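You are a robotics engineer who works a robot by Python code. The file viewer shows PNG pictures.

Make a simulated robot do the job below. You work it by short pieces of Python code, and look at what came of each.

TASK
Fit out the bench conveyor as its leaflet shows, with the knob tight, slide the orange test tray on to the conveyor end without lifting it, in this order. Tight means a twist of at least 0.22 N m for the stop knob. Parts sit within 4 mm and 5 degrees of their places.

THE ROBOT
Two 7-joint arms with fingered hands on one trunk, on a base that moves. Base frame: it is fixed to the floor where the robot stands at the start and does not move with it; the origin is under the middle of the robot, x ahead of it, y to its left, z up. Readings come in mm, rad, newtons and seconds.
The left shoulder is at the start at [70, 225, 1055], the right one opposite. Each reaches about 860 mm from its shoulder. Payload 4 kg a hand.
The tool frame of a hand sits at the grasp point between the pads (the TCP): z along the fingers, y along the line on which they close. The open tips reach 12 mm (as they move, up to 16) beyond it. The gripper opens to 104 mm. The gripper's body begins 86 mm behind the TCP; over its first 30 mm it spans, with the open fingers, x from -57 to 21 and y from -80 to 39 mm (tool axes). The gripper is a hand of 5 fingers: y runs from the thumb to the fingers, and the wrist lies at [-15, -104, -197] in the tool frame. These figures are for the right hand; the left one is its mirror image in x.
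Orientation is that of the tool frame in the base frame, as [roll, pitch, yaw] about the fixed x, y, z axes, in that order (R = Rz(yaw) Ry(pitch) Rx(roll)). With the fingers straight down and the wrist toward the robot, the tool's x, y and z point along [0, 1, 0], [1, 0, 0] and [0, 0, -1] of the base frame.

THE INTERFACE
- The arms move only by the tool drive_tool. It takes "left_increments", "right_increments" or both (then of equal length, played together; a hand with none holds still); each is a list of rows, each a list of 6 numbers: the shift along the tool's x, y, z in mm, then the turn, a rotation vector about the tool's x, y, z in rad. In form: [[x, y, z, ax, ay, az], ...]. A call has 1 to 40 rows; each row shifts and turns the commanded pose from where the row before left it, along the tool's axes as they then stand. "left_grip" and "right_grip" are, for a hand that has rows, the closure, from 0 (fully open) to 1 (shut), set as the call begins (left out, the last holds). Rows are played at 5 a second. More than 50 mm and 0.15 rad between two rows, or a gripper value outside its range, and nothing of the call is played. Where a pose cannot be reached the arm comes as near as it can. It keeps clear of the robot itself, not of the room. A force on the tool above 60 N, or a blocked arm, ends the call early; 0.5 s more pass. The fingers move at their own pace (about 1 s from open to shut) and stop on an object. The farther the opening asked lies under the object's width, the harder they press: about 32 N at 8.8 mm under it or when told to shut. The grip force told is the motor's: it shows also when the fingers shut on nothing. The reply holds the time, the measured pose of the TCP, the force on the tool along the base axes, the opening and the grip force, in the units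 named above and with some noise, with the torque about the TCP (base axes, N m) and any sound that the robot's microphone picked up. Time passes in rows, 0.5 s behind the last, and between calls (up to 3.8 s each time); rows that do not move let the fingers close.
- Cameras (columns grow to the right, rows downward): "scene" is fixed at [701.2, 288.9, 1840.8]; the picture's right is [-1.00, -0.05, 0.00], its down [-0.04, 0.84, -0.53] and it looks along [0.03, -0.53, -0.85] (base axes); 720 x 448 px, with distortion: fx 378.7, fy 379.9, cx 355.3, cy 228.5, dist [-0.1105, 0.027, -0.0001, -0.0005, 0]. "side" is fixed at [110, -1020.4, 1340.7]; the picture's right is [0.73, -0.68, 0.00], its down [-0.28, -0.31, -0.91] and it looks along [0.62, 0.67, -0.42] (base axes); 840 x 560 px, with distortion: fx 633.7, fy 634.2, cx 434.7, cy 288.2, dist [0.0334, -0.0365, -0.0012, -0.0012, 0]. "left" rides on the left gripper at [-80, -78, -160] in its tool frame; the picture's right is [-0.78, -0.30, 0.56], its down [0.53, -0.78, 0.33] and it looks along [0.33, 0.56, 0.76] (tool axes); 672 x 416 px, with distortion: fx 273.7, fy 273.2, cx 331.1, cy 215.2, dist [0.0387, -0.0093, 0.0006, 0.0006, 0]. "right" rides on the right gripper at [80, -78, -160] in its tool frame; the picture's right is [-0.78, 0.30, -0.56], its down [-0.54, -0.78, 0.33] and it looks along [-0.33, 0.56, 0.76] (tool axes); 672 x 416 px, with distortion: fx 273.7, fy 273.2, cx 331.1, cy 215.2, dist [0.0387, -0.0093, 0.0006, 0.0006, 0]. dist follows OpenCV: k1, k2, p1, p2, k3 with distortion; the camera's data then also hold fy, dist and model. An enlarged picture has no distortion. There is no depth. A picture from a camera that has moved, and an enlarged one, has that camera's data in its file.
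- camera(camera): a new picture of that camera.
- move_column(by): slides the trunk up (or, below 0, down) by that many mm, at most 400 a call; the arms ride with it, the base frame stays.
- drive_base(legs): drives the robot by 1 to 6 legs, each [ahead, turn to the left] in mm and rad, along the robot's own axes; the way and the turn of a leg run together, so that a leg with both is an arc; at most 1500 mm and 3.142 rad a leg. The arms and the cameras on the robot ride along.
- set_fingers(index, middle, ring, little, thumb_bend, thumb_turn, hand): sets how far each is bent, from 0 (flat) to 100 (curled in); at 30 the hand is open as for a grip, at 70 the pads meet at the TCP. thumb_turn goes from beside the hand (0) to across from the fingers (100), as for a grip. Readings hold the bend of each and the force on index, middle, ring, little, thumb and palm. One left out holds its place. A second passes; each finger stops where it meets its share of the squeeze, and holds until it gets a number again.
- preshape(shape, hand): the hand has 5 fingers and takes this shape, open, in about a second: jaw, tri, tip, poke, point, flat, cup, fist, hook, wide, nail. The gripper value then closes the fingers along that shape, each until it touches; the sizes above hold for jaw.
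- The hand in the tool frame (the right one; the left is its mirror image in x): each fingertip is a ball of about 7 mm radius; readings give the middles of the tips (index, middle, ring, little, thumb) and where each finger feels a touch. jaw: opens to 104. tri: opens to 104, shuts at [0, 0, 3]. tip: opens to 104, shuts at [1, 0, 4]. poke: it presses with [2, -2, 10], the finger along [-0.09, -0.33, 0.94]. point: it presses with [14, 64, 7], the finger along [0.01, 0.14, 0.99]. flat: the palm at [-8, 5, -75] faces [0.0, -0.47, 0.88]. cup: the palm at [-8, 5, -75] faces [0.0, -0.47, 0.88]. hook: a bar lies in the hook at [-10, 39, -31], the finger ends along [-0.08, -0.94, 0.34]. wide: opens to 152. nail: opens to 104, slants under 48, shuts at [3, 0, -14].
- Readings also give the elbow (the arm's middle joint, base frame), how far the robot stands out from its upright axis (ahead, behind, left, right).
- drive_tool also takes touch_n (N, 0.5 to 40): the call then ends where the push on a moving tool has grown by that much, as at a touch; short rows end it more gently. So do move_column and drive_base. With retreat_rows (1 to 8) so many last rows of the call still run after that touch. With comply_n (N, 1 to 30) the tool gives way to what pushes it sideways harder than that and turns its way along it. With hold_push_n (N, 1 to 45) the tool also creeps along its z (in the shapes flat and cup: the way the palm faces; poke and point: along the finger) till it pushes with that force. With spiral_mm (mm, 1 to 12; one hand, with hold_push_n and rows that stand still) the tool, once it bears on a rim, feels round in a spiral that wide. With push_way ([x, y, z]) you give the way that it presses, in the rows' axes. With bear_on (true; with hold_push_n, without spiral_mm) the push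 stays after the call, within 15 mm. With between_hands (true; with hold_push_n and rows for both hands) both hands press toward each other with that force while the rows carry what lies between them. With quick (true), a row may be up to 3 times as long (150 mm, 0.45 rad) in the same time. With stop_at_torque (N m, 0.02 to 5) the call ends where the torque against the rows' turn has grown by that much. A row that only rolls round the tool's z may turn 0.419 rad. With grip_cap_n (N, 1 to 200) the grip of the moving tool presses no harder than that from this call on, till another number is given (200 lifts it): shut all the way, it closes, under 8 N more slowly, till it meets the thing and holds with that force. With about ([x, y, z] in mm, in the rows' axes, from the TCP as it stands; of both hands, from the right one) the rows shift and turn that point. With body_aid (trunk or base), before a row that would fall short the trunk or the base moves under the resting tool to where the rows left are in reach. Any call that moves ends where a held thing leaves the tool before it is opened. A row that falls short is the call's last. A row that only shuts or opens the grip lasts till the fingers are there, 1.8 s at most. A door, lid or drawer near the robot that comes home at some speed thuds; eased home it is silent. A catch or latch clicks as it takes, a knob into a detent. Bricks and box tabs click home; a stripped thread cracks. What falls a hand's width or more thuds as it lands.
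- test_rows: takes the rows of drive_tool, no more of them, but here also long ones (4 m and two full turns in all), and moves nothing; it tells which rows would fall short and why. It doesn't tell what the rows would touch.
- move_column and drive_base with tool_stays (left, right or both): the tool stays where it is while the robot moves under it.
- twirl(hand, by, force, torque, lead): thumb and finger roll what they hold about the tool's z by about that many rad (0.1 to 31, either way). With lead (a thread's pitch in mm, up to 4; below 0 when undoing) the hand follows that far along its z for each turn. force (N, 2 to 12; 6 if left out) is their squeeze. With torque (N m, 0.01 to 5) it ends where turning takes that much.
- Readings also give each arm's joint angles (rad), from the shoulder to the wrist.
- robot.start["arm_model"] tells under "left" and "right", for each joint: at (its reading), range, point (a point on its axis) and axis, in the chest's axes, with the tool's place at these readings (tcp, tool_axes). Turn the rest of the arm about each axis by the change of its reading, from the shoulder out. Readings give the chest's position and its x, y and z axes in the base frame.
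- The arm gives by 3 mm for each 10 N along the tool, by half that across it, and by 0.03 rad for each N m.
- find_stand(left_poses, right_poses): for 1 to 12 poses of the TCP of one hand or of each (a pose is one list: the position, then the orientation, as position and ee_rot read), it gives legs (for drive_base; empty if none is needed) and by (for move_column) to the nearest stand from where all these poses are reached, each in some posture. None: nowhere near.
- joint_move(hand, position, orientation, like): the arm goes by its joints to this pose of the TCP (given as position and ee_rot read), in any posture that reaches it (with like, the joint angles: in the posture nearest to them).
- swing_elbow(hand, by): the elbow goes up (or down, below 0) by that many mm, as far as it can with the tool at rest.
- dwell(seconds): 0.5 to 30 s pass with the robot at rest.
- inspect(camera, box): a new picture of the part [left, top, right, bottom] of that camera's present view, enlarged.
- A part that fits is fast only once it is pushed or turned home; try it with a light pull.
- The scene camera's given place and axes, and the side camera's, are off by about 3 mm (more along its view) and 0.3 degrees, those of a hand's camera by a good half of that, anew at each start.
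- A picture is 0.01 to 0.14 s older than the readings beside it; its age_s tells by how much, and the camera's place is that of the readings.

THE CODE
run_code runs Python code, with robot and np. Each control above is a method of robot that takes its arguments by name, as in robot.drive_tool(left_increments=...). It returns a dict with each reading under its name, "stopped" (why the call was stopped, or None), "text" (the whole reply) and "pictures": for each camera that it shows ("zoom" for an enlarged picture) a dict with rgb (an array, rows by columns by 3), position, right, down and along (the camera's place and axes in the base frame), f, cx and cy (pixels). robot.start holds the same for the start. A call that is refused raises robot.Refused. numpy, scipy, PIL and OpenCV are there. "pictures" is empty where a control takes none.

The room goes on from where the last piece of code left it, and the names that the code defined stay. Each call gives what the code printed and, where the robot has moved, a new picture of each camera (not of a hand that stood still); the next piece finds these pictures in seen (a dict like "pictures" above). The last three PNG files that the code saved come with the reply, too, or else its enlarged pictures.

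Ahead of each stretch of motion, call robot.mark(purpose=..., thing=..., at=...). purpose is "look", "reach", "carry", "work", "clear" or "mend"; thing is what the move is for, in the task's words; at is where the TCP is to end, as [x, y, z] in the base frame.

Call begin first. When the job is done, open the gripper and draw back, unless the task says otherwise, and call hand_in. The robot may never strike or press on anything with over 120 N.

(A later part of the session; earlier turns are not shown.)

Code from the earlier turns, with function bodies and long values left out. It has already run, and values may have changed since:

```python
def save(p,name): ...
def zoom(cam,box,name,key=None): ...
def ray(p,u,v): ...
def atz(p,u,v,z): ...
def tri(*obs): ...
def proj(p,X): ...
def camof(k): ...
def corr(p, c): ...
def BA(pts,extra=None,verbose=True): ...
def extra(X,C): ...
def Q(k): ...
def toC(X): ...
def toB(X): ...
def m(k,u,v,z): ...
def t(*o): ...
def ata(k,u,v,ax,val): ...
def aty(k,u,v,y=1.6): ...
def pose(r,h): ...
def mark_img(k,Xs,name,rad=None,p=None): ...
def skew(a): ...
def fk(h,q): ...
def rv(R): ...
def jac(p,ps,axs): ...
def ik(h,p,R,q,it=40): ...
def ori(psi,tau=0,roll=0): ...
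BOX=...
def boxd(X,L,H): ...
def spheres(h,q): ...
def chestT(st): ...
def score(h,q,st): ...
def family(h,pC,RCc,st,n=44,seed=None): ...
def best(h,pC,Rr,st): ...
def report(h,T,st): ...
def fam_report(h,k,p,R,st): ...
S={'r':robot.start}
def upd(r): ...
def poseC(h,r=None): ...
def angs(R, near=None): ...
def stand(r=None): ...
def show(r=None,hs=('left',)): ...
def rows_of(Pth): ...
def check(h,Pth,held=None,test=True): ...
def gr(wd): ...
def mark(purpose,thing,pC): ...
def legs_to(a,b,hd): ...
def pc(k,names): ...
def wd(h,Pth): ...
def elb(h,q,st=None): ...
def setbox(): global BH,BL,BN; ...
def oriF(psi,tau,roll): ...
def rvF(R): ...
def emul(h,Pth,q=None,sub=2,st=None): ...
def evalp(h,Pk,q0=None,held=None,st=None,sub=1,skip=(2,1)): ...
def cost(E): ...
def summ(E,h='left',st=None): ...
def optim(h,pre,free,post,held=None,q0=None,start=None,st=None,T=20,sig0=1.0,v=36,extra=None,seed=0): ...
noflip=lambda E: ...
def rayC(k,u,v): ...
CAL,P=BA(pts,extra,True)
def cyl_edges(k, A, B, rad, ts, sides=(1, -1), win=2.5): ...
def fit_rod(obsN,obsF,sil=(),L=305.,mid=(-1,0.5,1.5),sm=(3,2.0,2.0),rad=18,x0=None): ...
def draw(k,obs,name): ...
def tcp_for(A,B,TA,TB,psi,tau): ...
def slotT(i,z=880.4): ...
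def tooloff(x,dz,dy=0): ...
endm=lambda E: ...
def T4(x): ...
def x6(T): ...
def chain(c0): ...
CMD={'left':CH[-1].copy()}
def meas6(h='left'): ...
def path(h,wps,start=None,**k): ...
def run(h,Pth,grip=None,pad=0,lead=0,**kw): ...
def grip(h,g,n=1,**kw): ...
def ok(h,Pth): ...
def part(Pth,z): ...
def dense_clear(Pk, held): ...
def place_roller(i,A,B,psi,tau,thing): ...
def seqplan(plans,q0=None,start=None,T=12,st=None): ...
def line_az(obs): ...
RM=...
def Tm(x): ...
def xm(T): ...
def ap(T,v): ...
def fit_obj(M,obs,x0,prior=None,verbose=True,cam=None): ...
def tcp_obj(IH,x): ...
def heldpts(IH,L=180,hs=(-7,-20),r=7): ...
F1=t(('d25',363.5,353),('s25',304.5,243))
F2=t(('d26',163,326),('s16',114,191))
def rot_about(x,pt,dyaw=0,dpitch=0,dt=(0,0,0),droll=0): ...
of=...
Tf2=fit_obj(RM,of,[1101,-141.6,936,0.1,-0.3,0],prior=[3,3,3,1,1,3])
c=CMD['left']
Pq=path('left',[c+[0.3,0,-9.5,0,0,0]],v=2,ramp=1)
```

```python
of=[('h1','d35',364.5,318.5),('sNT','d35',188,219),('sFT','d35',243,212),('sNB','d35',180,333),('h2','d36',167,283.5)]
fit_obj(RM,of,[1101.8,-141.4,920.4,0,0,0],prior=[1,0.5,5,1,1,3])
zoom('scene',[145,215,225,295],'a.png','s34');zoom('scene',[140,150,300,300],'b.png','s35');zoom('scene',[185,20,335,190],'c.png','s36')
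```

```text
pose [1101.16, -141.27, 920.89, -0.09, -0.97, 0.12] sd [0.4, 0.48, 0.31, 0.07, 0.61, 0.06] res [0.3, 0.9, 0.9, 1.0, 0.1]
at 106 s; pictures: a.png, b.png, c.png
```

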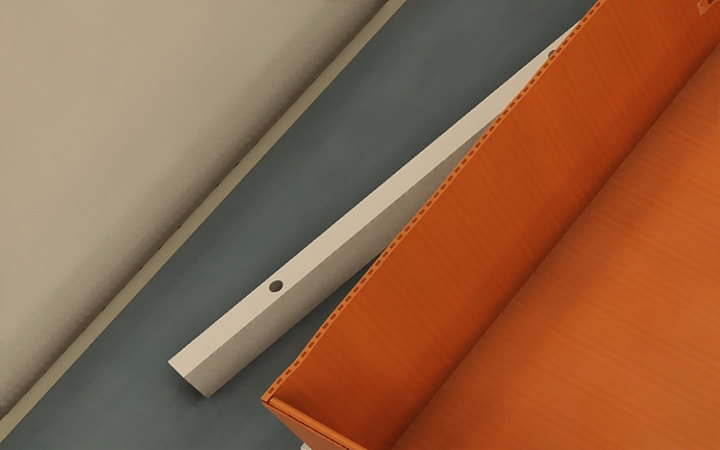

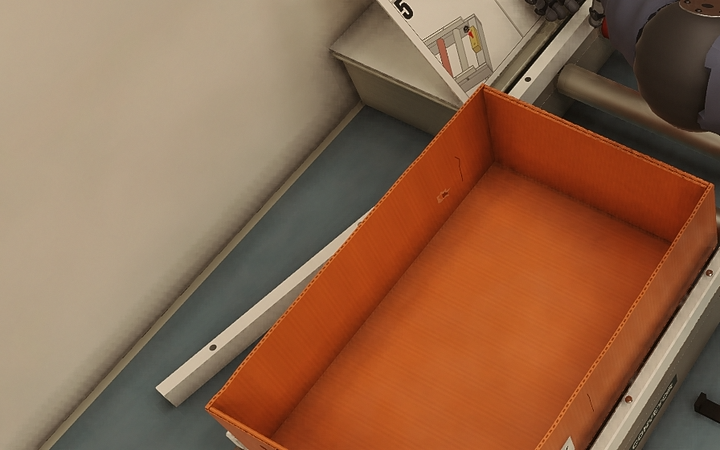

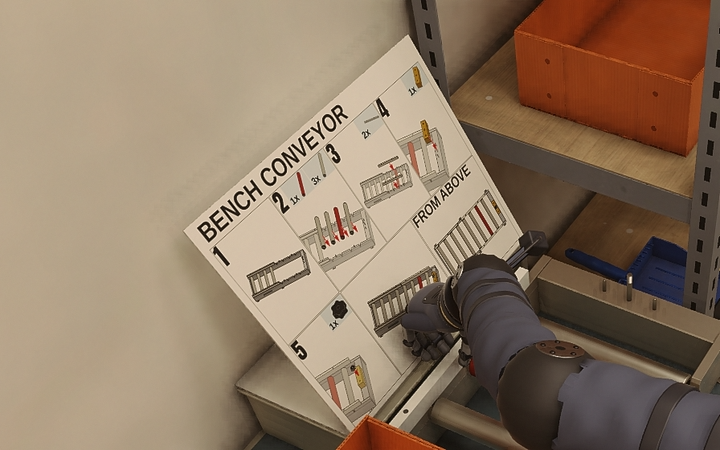

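```python
of=[('h1','s34',276,286),('h2','s34',554,54),('sFT','s34',168,361),('sNT','s34',184,376),('sNB','s34',208,398)]
TB=fit_obj(RM,of,[1205,260,851.4,-10.5,0,0],prior=[20,20,0.3,5,0.2,0.1]);xB=xm(TB)
print('leg',t(('s6',547,172),('r3',163,317)), 'leaf',ata('s36',183.5,229.5,2,1177))
BOX['railF']=([1094,-322,820],[1109,460,921]);setbox()
stB=(535,-62,3,stand()[3]);stA=stand()
def carry_pose(x,s0,s1):
    c0,R0_=chestT(s0);c1,R1_=chestT(s1);return np.r_[c1+R1_@R0_.T@(x[:3]-c0),x[3]+s1[2]-s0[2],x[4:]]
GB=np.r_[xB[:2],851.4-8,xB[3]-12,-12,0];HB=np.r_[1195,262,1075,GB[3],-12,0];HA=carry_pose(HB,stB,stA);print(GB,HA)
c=CMD['left']
P1=path('left',[c+[-1,0,22,0,0,0],(1085,-125,1000,-25,-4,-2),HA],v=36);E1=evalp('left',P1);summ(E1)
P2=path('left',[GB+[0,0,120,0,0,0],GB+[0,0,30,0,0,0]],start=HB);E2=evalp('left',P2,E1['qs'][-1],st=stB);summ(E2,st=stB)
P3=path('left',[GB],start=P2[-1],v=10,ramp=1);E3=evalp('left',P3,E2['qs'][-1],st=stB);summ(E3,st=stB)
CMD['right']=meas6('right');cR,RcR=chestT(stA)
for tg,tau in [((110,-450,-420),20),((140,-470,-440),10),((120,-460,-480),0),((60,-470,-500),10)]:
    XR=np.r_[cR+RcR@np.array(tg),stA[2],tau,0];PR=path('right',[XR],N=len(P1)-1);ER=evalp('right',PR);summ(ER,'right')
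    print('   at B',score('right',ER['qs'][-1],stB)[2:4],carry_pose(XR,stA,stB))
```

```text
pose [1205.51, 256.19, 851.4, -11.47, 0.01, 0.0] sd [0.51, 0.25, 0.3, 0.19, 0.2, 0.1] res [0.3, 0.1, 0.2, 0.6, 0.4]
leg (array([ 638.8, -345.5,   43.1]), [0.9, 0.9]) leaf [1288.5   37.8 1177. ]
[1205.5  256.2  843.4  -23.5  -12.     0. ] [1052.7  -60.9 1075.   -48.7  -12.     0. ]
 n 10 err 0.6 lim 0.52 j 3 row 1 room 22 self 188 held 99 dqmax 0.24 qend [1.74, 0.7, -1.84, 1.09, 1.81, -1.06, -0.11] elb [ 785.  193. 1310.] cost 6.6
 n 9 err 0.8 lim 0.71 j 3 row 5 room 42 self 193 held 99 dqmax 0.06 qend [1.36, 0.54, -1.84, 0.8, 1.83, -0.75, -0.27] elb [ 870.  334. 1205.] cost 3.3
 n 5 err 0.2 lim 0.67 j 4 row 5 room 27 self 186 held 99 dqmax 0.03 qend [1.29, 0.49, -1.81, 0.7, 1.86, -0.73, -0.34] elb [ 872.  320. 1184.] cost 2.9
 n 10 err 0.7 lim 0.22 j 7 row 10 room 178 self 103 held 99 dqmax 0.07 qend [-0.72, 1.63, -1.3, 1.99, -1.51, -1.46, 2.78] elb [ 176. -615. 1268.] cost 3.8
   at B (np.float64(122.08767854816139), (12, 'yellow')) [ 668.4 -505.6  850.8    3.    20.     0. ]
 n 10 err 0.5 lim 0.17 j 7 row 10 room 178 self 104 held 99 dqmax 0.08 qend [-0.64, 1.73, -1.23, 2.01, -1.38, -1.16, 2.83] elb [ 197. -622. 1295.] cost 3.7
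   at B (np.float64(117.90802328079994), (9, 'yellow')) [ 699.4 -524.   830.8    3.    10.     0. ]
 n 11 err 0.4 lim 0.27 j 7 row 11 room 178 self 104 held 99 dqmax 0.06 qend [-0.61, 1.68, -1.19, 1.99, -1.27, -0.93, 2.73] elb [ 187. -619. 1280.] cost 4.0
   at B (np.float64(91.06645695508792), (9, 'yellow')) [ 678.9 -515.1  790.8    3.     0.     0. ]
 n 12 err 0.5 lim 0.16 j 7 row 12 room 178 self 104 held 99 dqmax 0.07 qend [-0.7, 1.47, -1.27, 1.75, -1.5, -1.23, 2.84] elb [ 146. -599. 1227.] cost 4.4
   at B (np.float64(104.63154778729988), (12, 'bench')) [ 619.5 -528.2  770.8    3.    10.     0. ]
at 106 s; pictures: none, as the robot has not moved
```

```python
stB=(538,-54,4.9,stA[3]);HA=carry_pose(HB,stB,stA)
P1=path('left',[c+[-1,0,22,0,0,0],(1085,-125,1000,-25,-4,-2),HA],v=32,N=11)
XR=np.r_[cR+RcR@np.array((110,-450,-420)),stA[2],20,0];PR=path('right',[XR],N=len(P1)-1)
summ(evalp('left',P1));print(len(P1),len(PR))
tr=robot.test_rows(left_increments=rows_of(P1),right_increments=rows_of(PR))['text'];print(tr[:60])
if 'every row is in reach' in tr:
    mark('clear','guide rail',HA)
    upd(robot.drive_tool(left_increments=rows_of(P1),right_increments=rows_of(PR)));CMD['left']=P1[-1].copy();CMD['right']=PR[-1].copy();show(hs=('left','right'))
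    print(S['r']['robot x, y, heading'],S['r']['stands out'])
```

```text
n 11 err 0.4 lim 0.52 j 3 row 1 room 22 self 188 held 99 dqmax 0.23 qend [1.73, 0.64, -1.83, 1.07, 1.8, -1.06, -0.1] elb [ 789.  174. 1311.] cost 6.9
12 12
every row is in reach
left fingertips at the last pose, as n
t 108.9 stopped None stand [ 317.8  -72.5  -22.2 1266.3]
  left p [1046.8  -89.  1074.5] ang [-50.84, -12.01, -0.06] F [-0.  -0.1  0.7] M [-0.01, 0.0, -0.02] w 27.3 gf 0.0 ff [0.0, 0.1, 0.0, 0.1, 0.0, 0.0]
    q [1.73, 0.64, -1.82, 1.07, 1.8, -1.07, -0.11] elb [ 789.  175. 1307.]
  right p [ 250.7 -528.8  851.1] ang [-22.08, 20.43, 0.0] F [ 0.5 -0.3 -0.4] M [-0.0, -0.02, 0.02] w 103.3 gf 0.1 ff [0.0, 0.0, 0.1, 0.0, 0.0, 0.1]
    q [-0.72, 1.64, -1.3, 2.0, -1.52, -1.47, 2.77] elb [ 177. -614. 1266.]
   ["left joints allow a turn about the tool's z of: [0.698, -1.92]", "right joints allow a turn about the tool's z of: [0.524, -3.84]"]
[260.3, -201.6, -0.821] [749.0, 270.0, 477.0, 619.0]
at 109 s; pictures: scene, right, left, side
```

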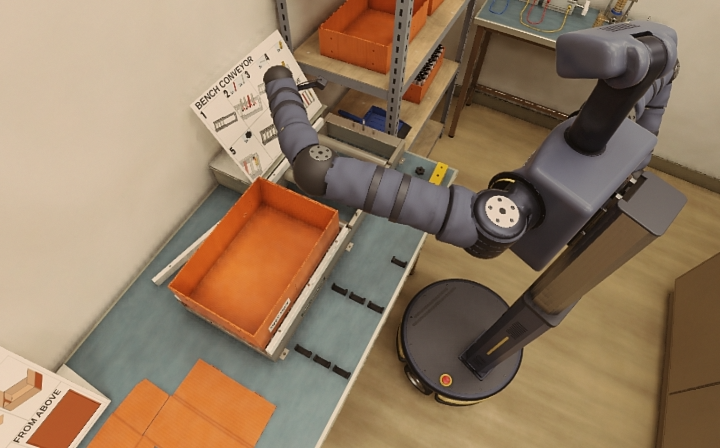

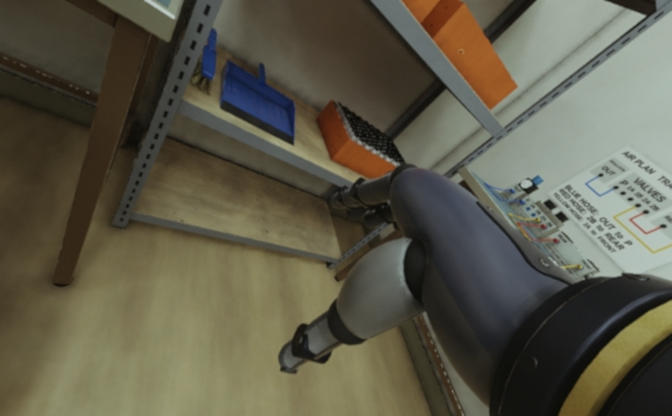

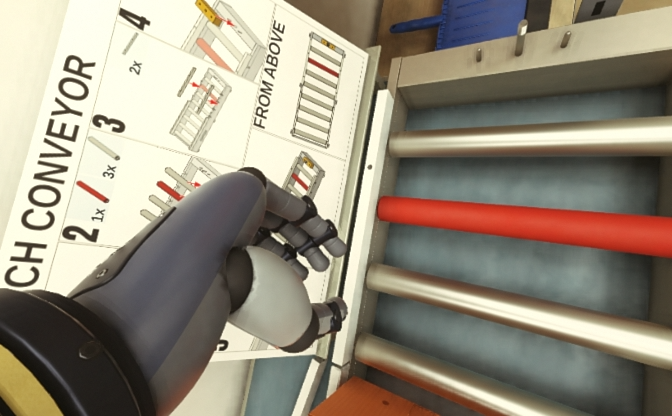

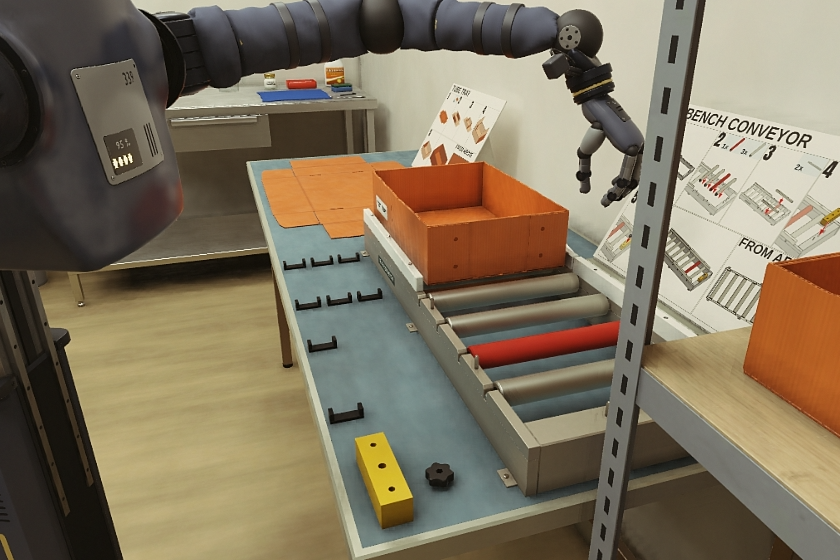

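```python
zoom('right',[30,200,130,300],'a.png','r6')
pr=corr(seen['right'],CAL['right']);X,e=tri((pr,62,283),(Q('r3'),165,317));print('leg foot',toC(X),e,toC(atz(pr,62,283,0)))
X2,e=tri((pr,62,283),(Q('s6'),547,170));print(toC(X2),e)
# column front from the side picture
ps=corr(seen['side'],CAL['side']);pc_=corr(seen['scene'],CAL['scene'])
c0,Rc0=chestT(stand())
for z in (400,600,800): print(z,proj(ps,toB(c0*[1,1,0]+Rc0@[0,0,z])),proj(pc_,toB(c0*[1,1,0]+Rc0@[0,0,z])),proj(pc_,toB(c0*[1,1,0]+Rc0@[50,0,z])))
```

```text
leg foot [ 654.7 -374.1  -18.6] [0.2, 0.2] [ 645.6 -374.8    0. ]
[ 644.9 -372.7   -4.5] [3.3, 3.3]
400 [156.3 637.4] [470.7 324.3] [461.4 315.2]
600 [131.7 545.8] [486.  306.2] [475.3 296.1]
800 [102.6 436.5] [505.5 282.7] [493.  271.5]
at 109 s; pictures: a.png
```

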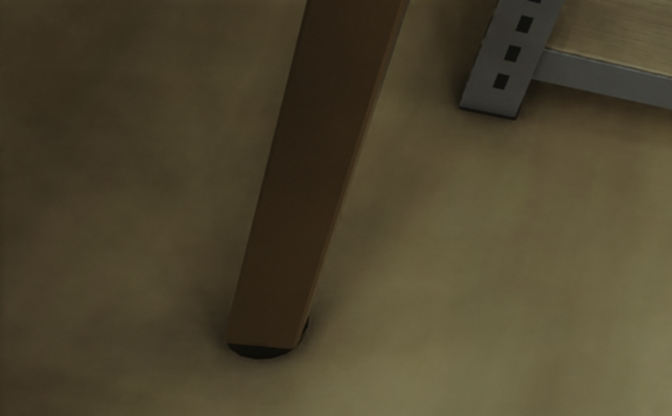

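```python
def rebase(s0):
    s1=stand()
    for h in CMD:
        pred=carry_pose(CMD[h],s0,s1);mm=meas6(h);print(h,'pred-meas',np.round(pred-mm,2).tolist());CMD[h]=mm
s0=stand();dx,dy=538-319,-54+74;hd=np.arctan2(dy,dx)
mark('reach','guide rail',HB)
upd(robot.drive_base(legs=[[0,float(hd-np.radians(s0[2]))],[float(np.hypot(dx,dy)),0]]));show();rebase(s0)
```

```text
t 112.3 stopped None stand [ 537.3  -52.5    5.  1266. ]
  left p [1195.2  265.6 1073.5] ang [-23.57, -12.12, 0.06] F [ 0.2 -0.2  0.4] M [-0.02, -0.02, -0.03] w 27.3 gf 0.0 ff [0.0, 0.0, 0.1, 0.0, 0.0, 0.1]
    q [1.73, 0.64, -1.81, 1.06, 1.8, -1.07, -0.1] elb [ 844.  381. 1303.]
left pred-meas [-1.37, -1.68, 1.2, 0.17, 0.12, -0.06]
right pred-meas [-0.82, -1.8, -1.1, -0.1, -0.14, 0.11]
at 112 s; pictures: scene, right, left, side
```

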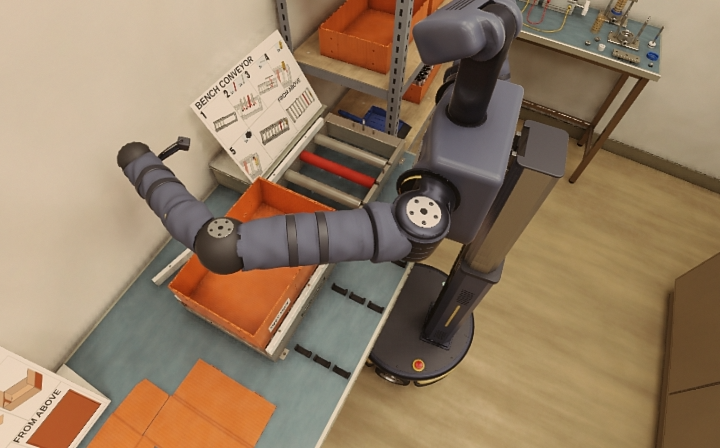

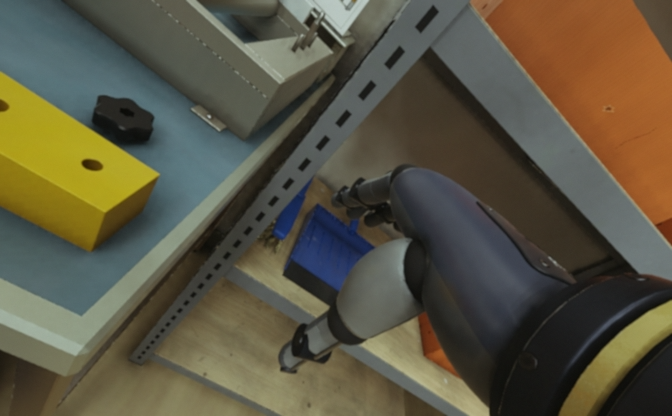

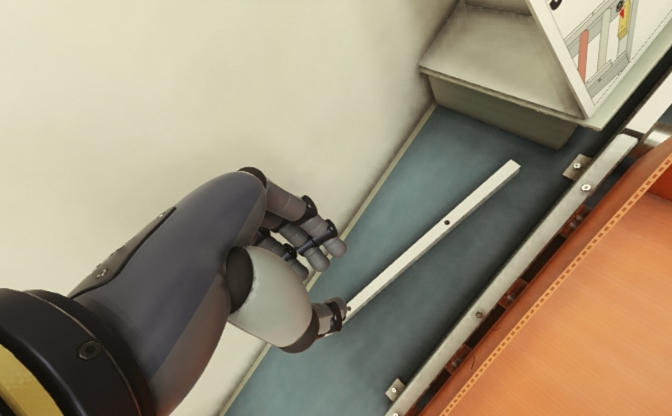

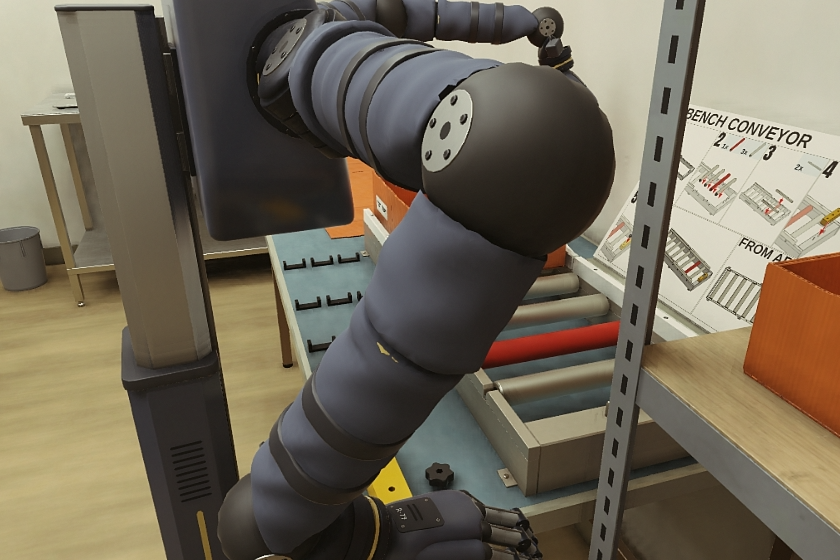

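```python
pl_=corr(seen['left'],CAL['left']);print(proj(pl_,toB(ap(TB,RM['h2']))),proj(pl_,toB(ap(TB,RM['eNT']))), toC(atz(pl_,447,222.5,851.4)),ap(TB,RM['h2']))
# put the rail where the first one settled in the hand (about 1.5 mm toward the thumb)
GB=np.r_[xB[:2],851.4-8,xB[3]-12,-10,0]
P2=path('left',[GB+[0,0,120,0,0,0],GB+[0,0,28,0,0,0]]);P3=path('left',[GB],start=P2[-1],v=9,ramp=1);Pall=np.vstack([P2,P3[1:]]);summ(evalp('left',Pall))
if ok('left',Pall):
    mark('reach','guide rail',GB);r=run('left',Pall,grip=gr(36));show();print(r['left_fingertips'])
    zoom('left',[260,100,520,360],'a.png','l27');zoom('scene',[100,130,300,330],'b.png','s37')
```

```text
[446.9 222.4] [520.9 165.8] [1191.   185.6  851.4] [1191.2  185.6  851.4]
 n 14 err 0.8 lim 0.71 j 4 row 14 room 21 self 184 held 99 dqmax 0.07 qend [1.3, 0.47, -1.8, 0.74, 1.81, -0.7, -0.3] elb [ 866.  334. 1180.] cost 9.4
  meas-cmd [-1.7, 0.16, 0.2, -0.04, -0.23, -0.06]
t 115.4 stopped None stand [ 536.1  -53.1    5.  1263.3]
  left p [1203.8  256.3  843.6] ang [-23.51, -10.23, -0.06] F [0.7 0.3 0.8] M [0.03, -0.01, 0.0] w 33.8 gf 0.1 ff [0.0, 0.1, 0.0, 0.0, 0.0, 0.1]
    q [1.3, 0.47, -1.78, 0.75, 1.8, -0.71, -0.3] elb [ 863.  332. 1179.]
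   ["left joints allow a turn about the tool's z of: [0.349, -1.571]"]
[[-5.2, 25.6, 4.4], [10.8, 25.2, 4.2], [28.5, 25.8, -0.2], [42.0, 27.4, -12.4], [0.0, -25.7, 3.2]]
at 115 s; pictures: scene, left, side, a.png, b.png
```

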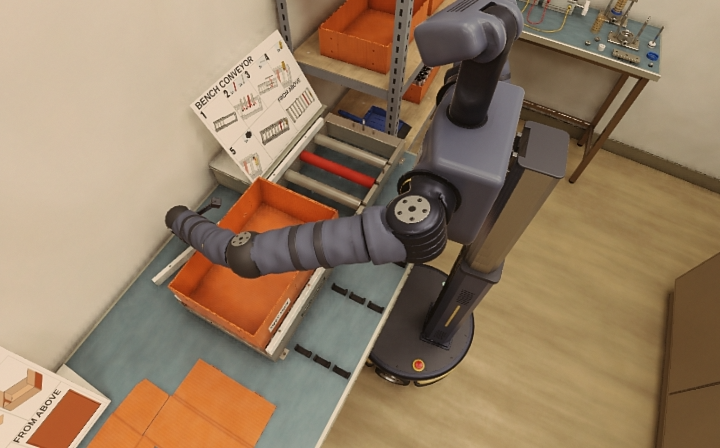

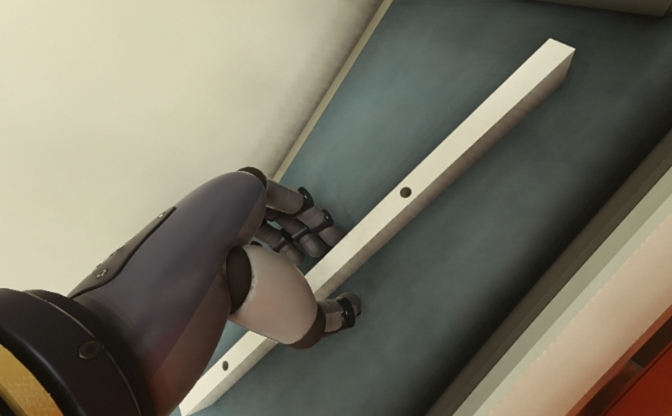

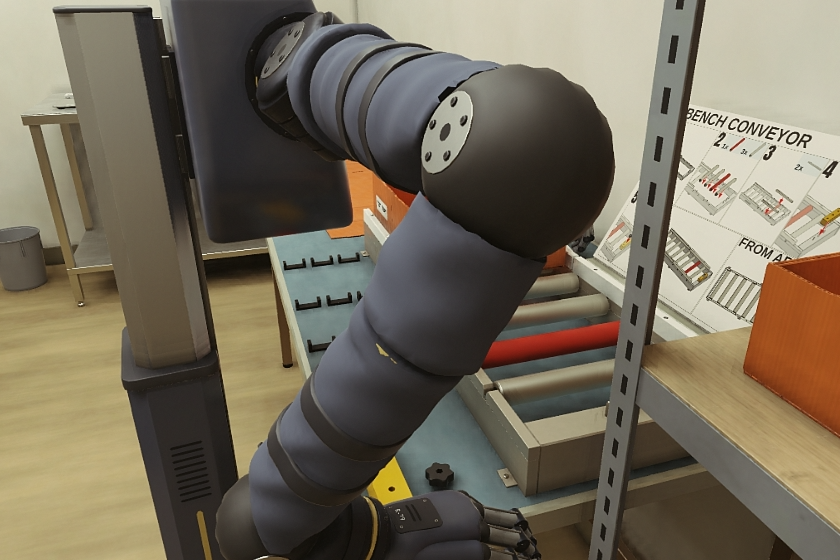

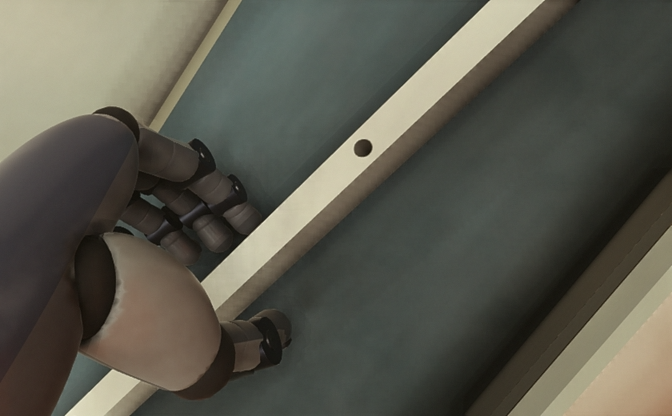

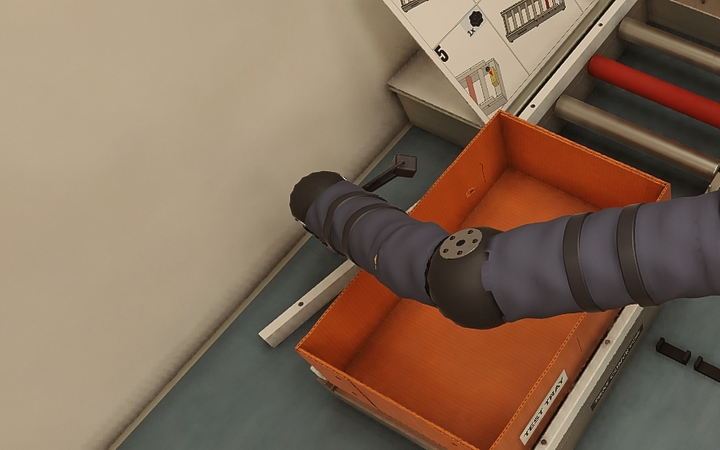

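```python
grip('left',1.0);show();print(S['r']['left_fingertips'])
zoom('left',[380,20,620,220],'a.png','l28');zoom('left',[170,330,290,416],'b.png','l29')
```

```text
t 116.7 stopped None stand [ 536.1  -53.1    5.  1263.3]
  left p [1204.   256.2  843.8] ang [-23.51, -10.12, -0.06] F [ 0.  -0.3  1.4] M [0.03, -0.02, -0.02] w 9.3 gf 15.8 ff [0.1, 1.5, 0.0, 0.1, 1.1, 0.0]
    q [1.3, 0.47, -1.78, 0.75, 1.8, -0.71, -0.3] elb [ 863.  332. 1179.]
   ["left joints allow a turn about the tool's z of: [0.349, -1.571]"]
[[-5.3, 12.6, 4.1], [11.1, 8.3, 4.6], [28.3, 11.2, -0.3], [42.9, 9.2, -11.3], [-0.3, -17.8, 3.4]]
at 117 s; pictures: scene, left, side, a.png, b.png
```

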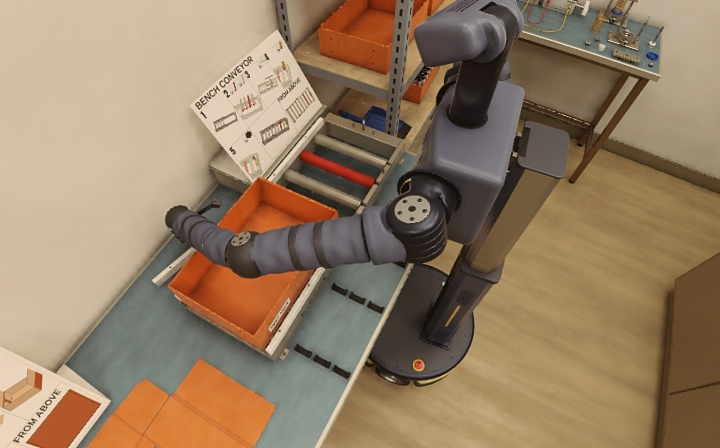

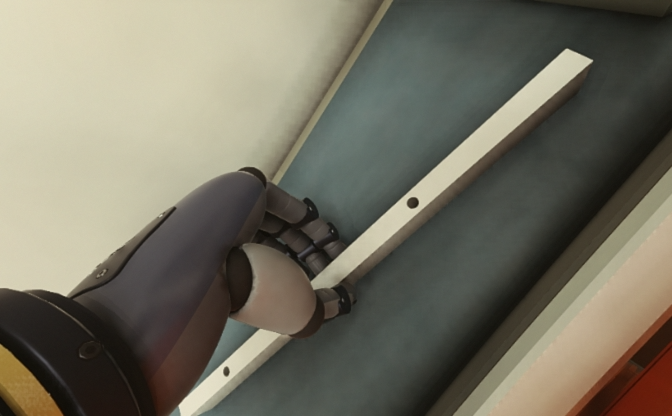

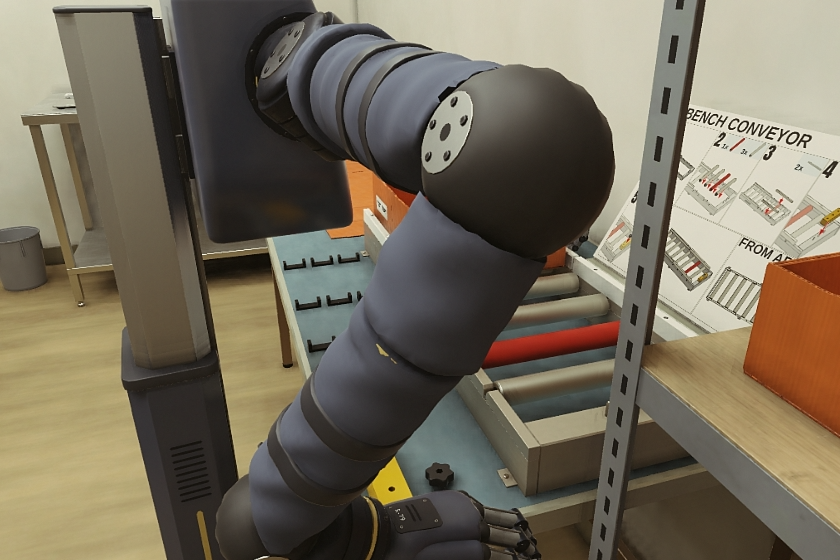

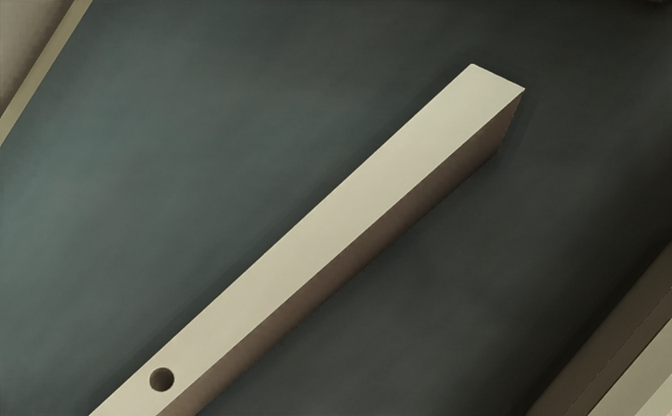

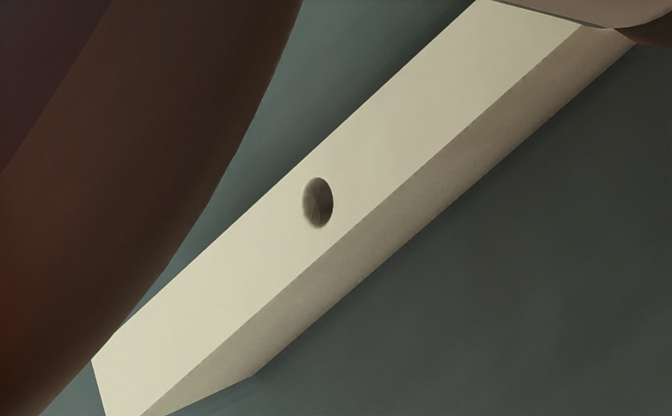

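```python
upd(robot.dwell(seconds=0.8));show();print(S['r']['left_fingertips'],S['r']['left_bend'])
zoom('left',[380,20,620,220],'a.png','l30');zoom('left',[170,330,290,416],'b.png','l31')
```

```text
t 117.5 stopped None stand [ 536.   -53.     5.  1263.3]
  left p [1202.7  256.3  843.6] ang [-23.51, -10.12, -0.06] F [-0.1  0.9  0.9] M [-0.07, 0.02, -0.04] w 5.3 gf 32.0 ff [16.2, 8.7, 4.3, 0.1, 29.6, 0.0]
    q [1.3, 0.47, -1.78, 0.75, 1.8, -0.71, -0.3] elb [ 863.  332. 1179.]
[[-6.2, 12.0, 3.8], [9.6, 7.1, 3.5], [27.0, 5.1, 0.0], [42.9, 5.0, -11.6], [-0.9, -12.9, 2.1]] [67.0, 69.0, 71.0, 71.0, 65.0, 100.0]
at 118 s; pictures: scene, left, side, a.png, b.png
```

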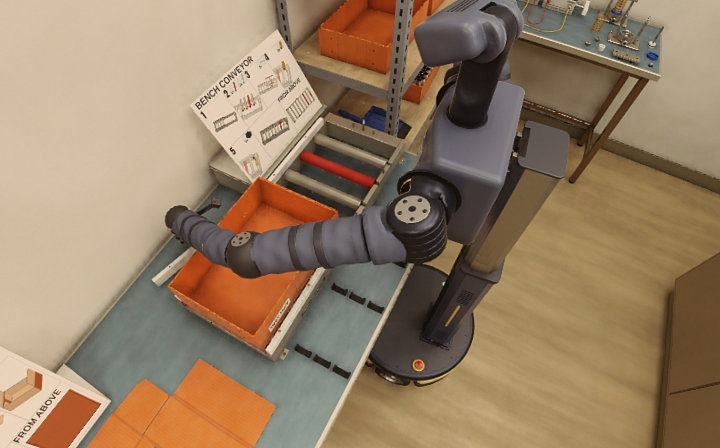

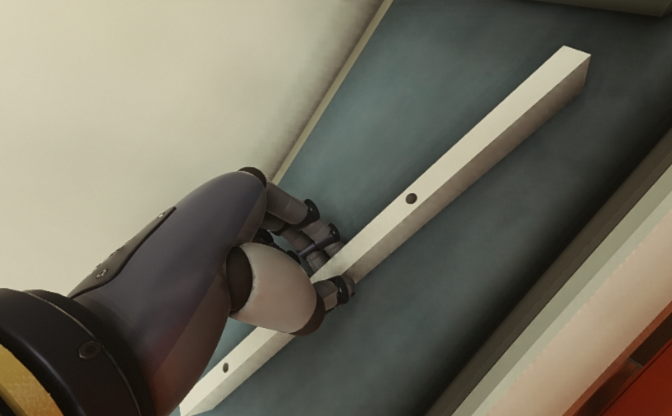

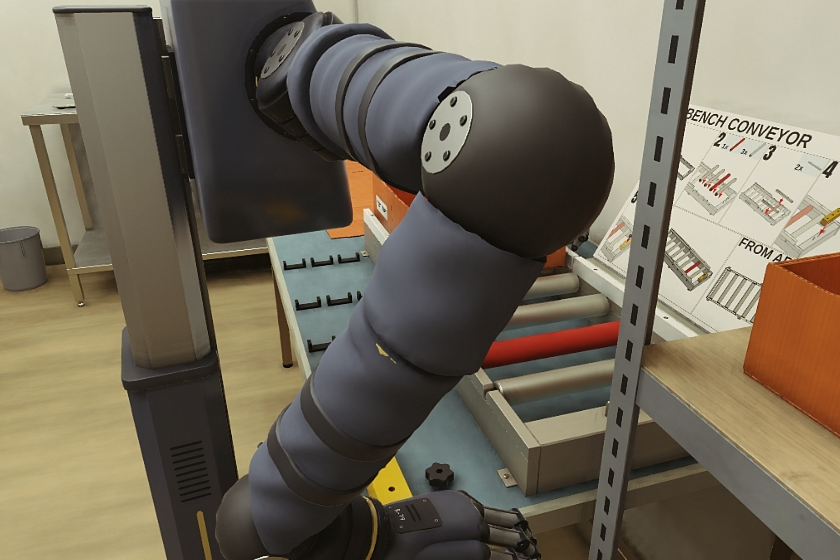

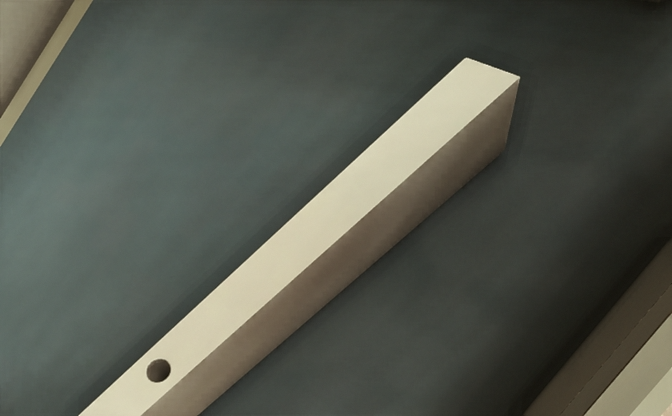

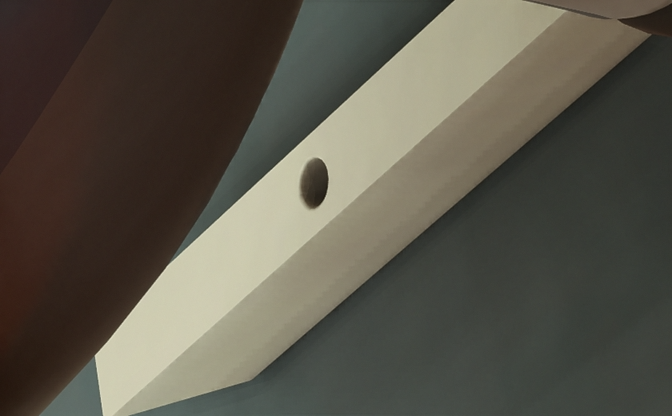

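```python
oh=[('h2','l30',159,370.5),('eFT','l30',467,57),('eNT','l30',520,76),('eNB','l30',504,154),('h1','l31',314,183),('sNT','l31',106,419),('sNB','l31',252,379)]
Th=fit_obj(RM,oh,[1204,256,851,-12,0,0]);IH=np.linalg.inv(T4(meas6()))@Th
RH=np.vstack([heldpts(IH),[[0,-10,3,9],[10,22,-10,9],[43,22,-25,9]]])
c=CMD['left'];XU=np.r_[1160,248,1082,c[3:]]
Pq=path('left',[c+[0,0,60,0,0,0],c+[-8,0,190,0,0,0],XU],v=32);summ(evalp('left',Pq,held=RH))
if dense_clear(Pq,RH)>15 and ok('left',Pq):
    mark('carry','guide rail',(806,-141,915));run('left',Pq);show();print(S['r']['left_fingertips'])
```

```text
pose [1201.37, 258.5, 851.13, -12.9, 7.32, -0.27] sd [0.13, 0.27, 0.17, 0.06, 0.47, 0.11] res [1.2, 1.2, 1.2, 5.0, 1.5, 1.7, 1.0]
 n 11 err 0.5 lim 0.72 j 4 row 1 room 21 self 184 held 33 dqmax 0.1 qend [1.78, 0.75, -1.83, 1.32, 1.72, -1.03, 0.06] elb [ 817.  409. 1312.] cost 7.4
 dense [(33, 'ledge'), (33, 'ledge')]
  meas-cmd [-2.92, -1.24, 1.1, 0.14, -0.06, 0.0]
t 120.2 stopped None stand [ 536.4  -54.7    5.  1269.7]
  left p [1157.1  246.8 1083.1] ang [-23.34, -10.06, 0.0] F [-0.7  0.  -1.5] M [-0.01, -0.02, 0.0] w 5.0 gf 31.5 ff [17.0, 8.6, 4.0, 0.1, 29.5, 0.0]
    q [1.76, 0.76, -1.81, 1.34, 1.7, -1.03, 0.07] elb [ 813.  411. 1314.]
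   ["left joints allow a turn about the tool's z of: [1.047, -2.443]"]
[[-6.2, 12.0, 3.8], [9.6, 7.1, 3.5], [27.5, 4.1, -0.9], [42.9, 5.0, -11.6], [-1.6, -13.1, 2.9]]
at 120 s; pictures: scene, left, side
```

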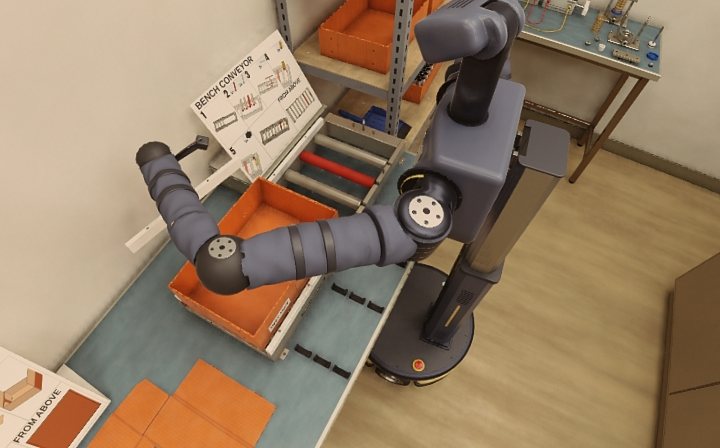

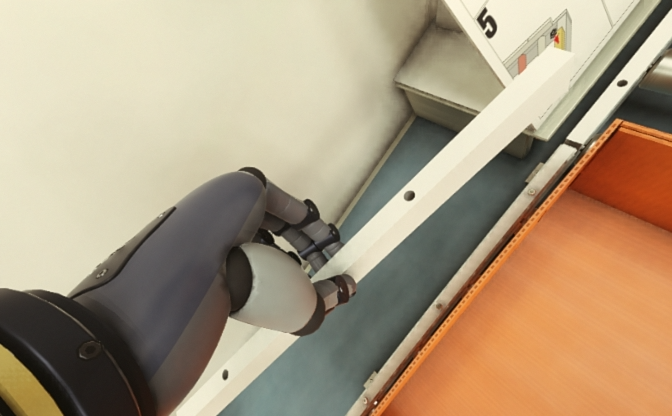

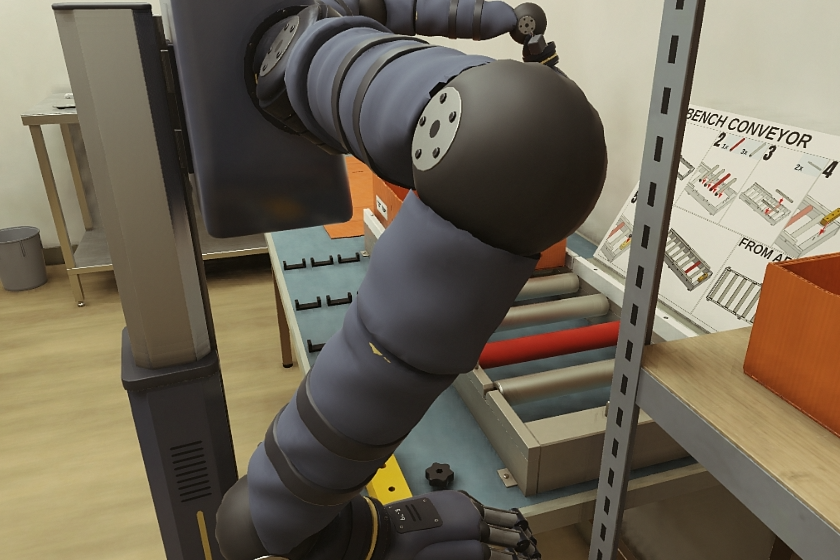

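```python
s0=stand();qn=np.array(S['r']['left_joint angles']);del BOX['yellow'],BOX['knob'];setbox()
for back,hd in [(215,-28),(215,-34),(235,-34),(235,-40),(200,-28)]:
    stC=(s0[0]-back*np.cos(np.radians(5)),s0[1]-back*np.sin(np.radians(5)),hd,1266);x=carry_pose(CMD['left'],s0,stC);q=qn;print('stand',np.round(stC),x)
    for nm,w_ in [('rail',[(850,-160,1000,-25,0),(806,-141,945,-14,2),(806,-141,914,-14,2)]),('stopPick',[(806,-150,960,-12,0),(690,-290,940,0,0),(648,-320,890,0,0),(648,-320,847,0,0)]),
       ('stopPlace',[(650,-318,900,0,0),(800,-290,990,-55,0),(953,-360,985,-90,0),(953,-360,915,-90,0)]),('knobPick',[(953,-355,975,-90,0),(790,-320,950,-70,0),(714,-330,880,-60,0),(714,-330,833,-60,0)]),
       ('knobPlace',[(714,-330,900,-60,0),(830,-330,975,-68,0),(953,-360,975,-75,0),(953,-360,935,-75,0)]),('tray',[(940,-300,1050,-60,0),(930,300,1070,-10,0),(950,480,1040,0,0),(950,475,960,0,0),(950,70,960,0,0)])]:
        Pk=path('left',w_,start=x);E=evalp('left',Pk,q,st=stC);print('  ',nm,end='');summ(E,st=stC);x=Pk[-1];q=E['qs'][-1]
```

```text
stand [ 322.  -73.  -28. 1266.] [1010.1 -159.1 1078.3  -56.5  -10.     0. ]
   rail n 11 err 0.7 lim 0.27 j 4 row 8 room 76 self 169 held 99 dqmax 0.32 qend [1.51, 0.74, -2.09, 2.2, 0.5, -1.38, 2.01] elb [ 812.  159. 1240.] cost 5.3
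   stopPick n 12 err 0.5 lim 0.2 j 6 row 8 room 76 self 126 held 99 dqmax 0.15 qend [1.25, -0.08, -2.0, 1.67, 0.76, -1.71, 2.43] elb [ 741.  -92. 1156.] cost 4.7
   stopPlace n 20 err 0.6 lim 0.21 j 6 row 3 room 33 self 126 held 99 dqmax 0.46 qend [1.36, 0.22, -1.71, 0.74, 2.03, -0.78, -0.79] elb [ 796.  -11. 1196.] cost 12.1
   knobPick n 13 err 0.7 lim 0.41 j 3 row 7 room 33 self 165 held 99 dqmax 0.48 qend [1.36, 0.26, -2.1, 1.75, 0.47, -0.87, 1.53] elb [ 799.    5. 1189.] cost 10.5
   knobPlace n 13 err 0.7 lim 0.4 j 3 row 8 room 33 self 168 held 99 dqmax 0.36 qend [1.51, 0.28, -1.95, 0.97, 1.91, -0.58, -0.25] elb [ 807.    5. 1238.] cost 6.6
   tray n 39 err 0.2 lim 0.0 j 3 row 35 room 16 self 174 held 99 dqmax 0.36 qend [2.1, 1.31, -2.55, 2.03, 0.74, -0.96, 1.56] elb [ 718.  329. 1300.] cost 71.0
stand [ 322.  -73.  -34. 1266.] [ 997.4 -230.5 1078.3  -62.5  -10.     0. ]
   rail n 12 err 0.7 lim 0.18 j 4 row 9 room 76 self 152 held 99 dqmax 0.27 qend [1.5, 0.88, -2.12, 2.27, 0.46, -1.42, 2.04] elb [ 826.  152. 1240.] cost 5.3
   stopPick n 12 err 0.5 lim 0.16 j 6 row 8 room 76 self 135 held 99 dqmax 0.16 qend [1.25, 0.02, -1.99, 1.75, 0.76, -1.75, 2.49] elb [ 758. -109. 1154.] cost 4.7
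   stopPlace n 20 err 0.5 lim 0.17 j 6 row 3 room 33 self 135 held 99 dqmax 0.46 qend [1.4, 0.42, -1.8, 0.95, 2.03, -0.69, -0.69] elb [ 824.    2. 1211.] cost 12.4
   knobPick n 13 err 0.7 lim 0.33 j 3 row 6 room 33 self 179 held 99 dqmax 0.53 qend [1.36, 0.38, -2.1, 1.83, 0.41, -0.92, 1.59] elb [ 817.   -7. 1190.] cost 11.1
   knobPlace n 13 err 0.7 lim 0.36 j 3 row 9 room 33 self 179 held 99 dqmax 0.36 qend [1.57, 0.44, -2.04, 1.14, 1.87, -0.5, -0.13] elb [ 830.    7. 1257.] cost 6.7
   tray n 39 err 49.9 lim 0.0 j 3 row 10 room 16 self 156 held 99 dqmax 0.22 qend [2.97, 2.57, -2.57, 2.15, 0.46, -1.52, 0.38] elb [586. 248. 996.] cost 100.6
stand [ 302.  -75.  -34. 1266.] [ 977.4 -232.3 1078.3  -62.5  -10.     0. ]
   rail n 12 err 0.7 lim 0.23 j 4 row 9 room 76 self 169 held 99 dqmax 0.26 qend [1.51, 0.91, -2.11, 2.23, 0.47, -1.36, 1.99] elb [ 804.  161. 1243.] cost 5.3
   stopPick n 12 err 0.5 lim 0.2 j 6 row 8 room 76 self 145 held 99 dqmax 0.15 qend [1.27, 0.06, -1.99, 1.75, 0.75, -1.72, 2.46] elb [ 747. -100. 1159.] cost 4.7
   stopPlace n 20 err 0.6 lim 0.2 j 6 row 3 room 33 self 145 held 99 dqmax 0.46 qend [1.38, 0.39, -1.75, 0.82, 2.07, -0.75, -0.79] elb [ 800.  -11. 1203.] cost 12.4
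   knobPick n 13 err 0.7 lim 0.35 j 3 row 6 room 33 self 180 held 99 dqmax 0.5 qend [1.36, 0.41, -2.1, 1.8, 0.43, -0.87, 1.55] elb [ 800.    1. 1193.] cost 11.1
   knobPlace n 13 err 0.7 lim 0.36 j 3 row 8 room 33 self 182 held 99 dqmax 0.37 qend [1.53, 0.43, -1.99, 1.04, 1.94, -0.55, -0.26] elb [ 808.    2. 1246.] cost 6.7
   tray n 39 err 52.6 lim 0.0 j 3 row 10 room 15 self 156 held 99 dqmax 0.21 qend [2.97, 2.57, -2.57, 2.1, 0.5, -1.48, 0.39] elb [566. 246. 996.] cost 106.4
stand [ 302.  -75.  -40. 1266.] [ 957.3 -302.  1078.3  -68.5  -10.     0. ]
   rail n 13 err 0.8 lim 0.15 j 4 row 10 room 76 self 156 held 99 dqmax 0.22 qend [1.51, 1.07, -2.14, 2.3, 0.43, -1.38, 2.02] elb [ 814.  156. 1244.] cost 5.6
   stopPick n 12 err 0.6 lim 0.17 j 6 row 8 room 76 self 154 held 99 dqmax 0.17 qend [1.26, 0.17, -1.99, 1.83, 0.76, -1.75, 2.53] elb [ 763. -117. 1159.] cost 4.8
   stopPlace n 20 err 0.5 lim 0.17 j 6 row 3 room 33 self 154 held 99 dqmax 0.46 qend [1.42, 0.58, -1.83, 1.0, 2.09, -0.67, -0.72] elb [ 823.   -2. 1218.] cost 12.6
   knobPick n 13 err 0.7 lim 0.27 j 3 row 6 room 33 self 193 held 99 dqmax 0.54 qend [1.36, 0.54, -2.11, 1.89, 0.37, -0.91, 1.61] elb [ 817.  -10. 1195.] cost 11.7
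   knobPlace n 13 err 0.7 lim 0.31 j 3 row 9 room 33 self 193 held 99 dqmax 0.36 qend [1.6, 0.6, -2.09, 1.19, 1.9, -0.48, -0.16] elb [ 827.    3. 1264.] cost 6.9
   tray n 39 err 5.1 lim 0.0 j 3 row 8 room 16 self 166 held 99 dqmax 0.2 qend [2.97, 2.52, -2.57, 2.07, 0.42, -1.56, 0.48] elb [ 607.  225. 1005.] cost 72.1
stand [ 337.  -72.  -28. 1266.] [1025.  -157.8 1078.3  -56.5  -10.     0. ]
   rail n 11 err 0.7 lim 0.23 j 4 row 8 room 76 self 156 held 99 dqmax 0.33 qend [1.5, 0.72, -2.1, 2.23, 0.5, -1.43, 2.05] elb [ 829.  152. 1238.] cost 5.5
   stopPick n 12 err 0.5 lim 0.17 j 6 row 8 room 76 self 113 held 99 dqmax 0.15 qend [1.24, -0.11, -2.0, 1.68, 0.76, -1.74, 2.45] elb [ 749.  -98. 1152.] cost 4.7
   stopPlace n 20 err 0.5 lim 0.18 j 6 row 3 room 33 self 113 held 99 dqmax 0.46 qend [1.38, 0.25, -1.75, 0.84, 2.0, -0.73, -0.71] elb [ 815.   -0. 1201.] cost 12.2
   knobPick n 13 err 0.7 lim 0.39 j 3 row 6 room 33 self 165 held 99 dqmax 0.5 qend [1.35, 0.24, -2.1, 1.77, 0.45, -0.91, 1.56] elb [ 811.   -1. 1186.] cost 10.5
   knobPlace n 13 err 0.7 lim 0.42 j 3 row 8 room 33 self 165 held 99 dqmax 0.35 qend [1.53, 0.29, -1.99, 1.05, 1.86, -0.54, -0.15] elb [ 823.    9. 1246.] cost 6.5
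   tray n 39 err 103.3 lim 0.0 j 3 row 11 room 16 self 156 held 99 dqmax 0.22 qend [2.97, 2.57, -2.57, 2.22, 0.52, -1.49, 0.27] elb [566. 275. 996.] cost 129.6
at 120 s; pictures: none, as the robot has not moved
```

```python
mark('carry','guide rail',(806,-141,915))
upd(robot.drive_base(legs=[[-215,0],[0,float(np.radians(-28-s0[2]))]]));show();rebase(s0)
zoom('left',[380,20,620,220],'a.png','l32');zoom('left',[170,330,290,416],'b.png','l33');zoom('side',[470,120,700,280],'c.png','d37')
```

```text
t 123.8 stopped None stand [ 322.5  -72.2  -27.9 1268.8]
  left p [1008.6 -157.6 1081.4] ang [-56.45, -10.0, 0.0] F [ 0.5  0.3 -1.2] M [-0.01, -0.04, 0.02] w 4.4 gf 32.1 ff [16.0, 8.6, 4.7, 0.1, 29.3, 0.0]
    q [1.76, 0.76, -1.81, 1.34, 1.7, -1.03, 0.07] elb [ 811.  168. 1314.]
left pred-meas [1.83, 0.88, -0.3, 0.09, 0.0, 0.0]
right pred-meas [2.37, 0.98, -1.1, 0.0, 0.0, -0.11]
at 124 s; pictures: scene, right, left, side, a.png, b.png, c.png
```

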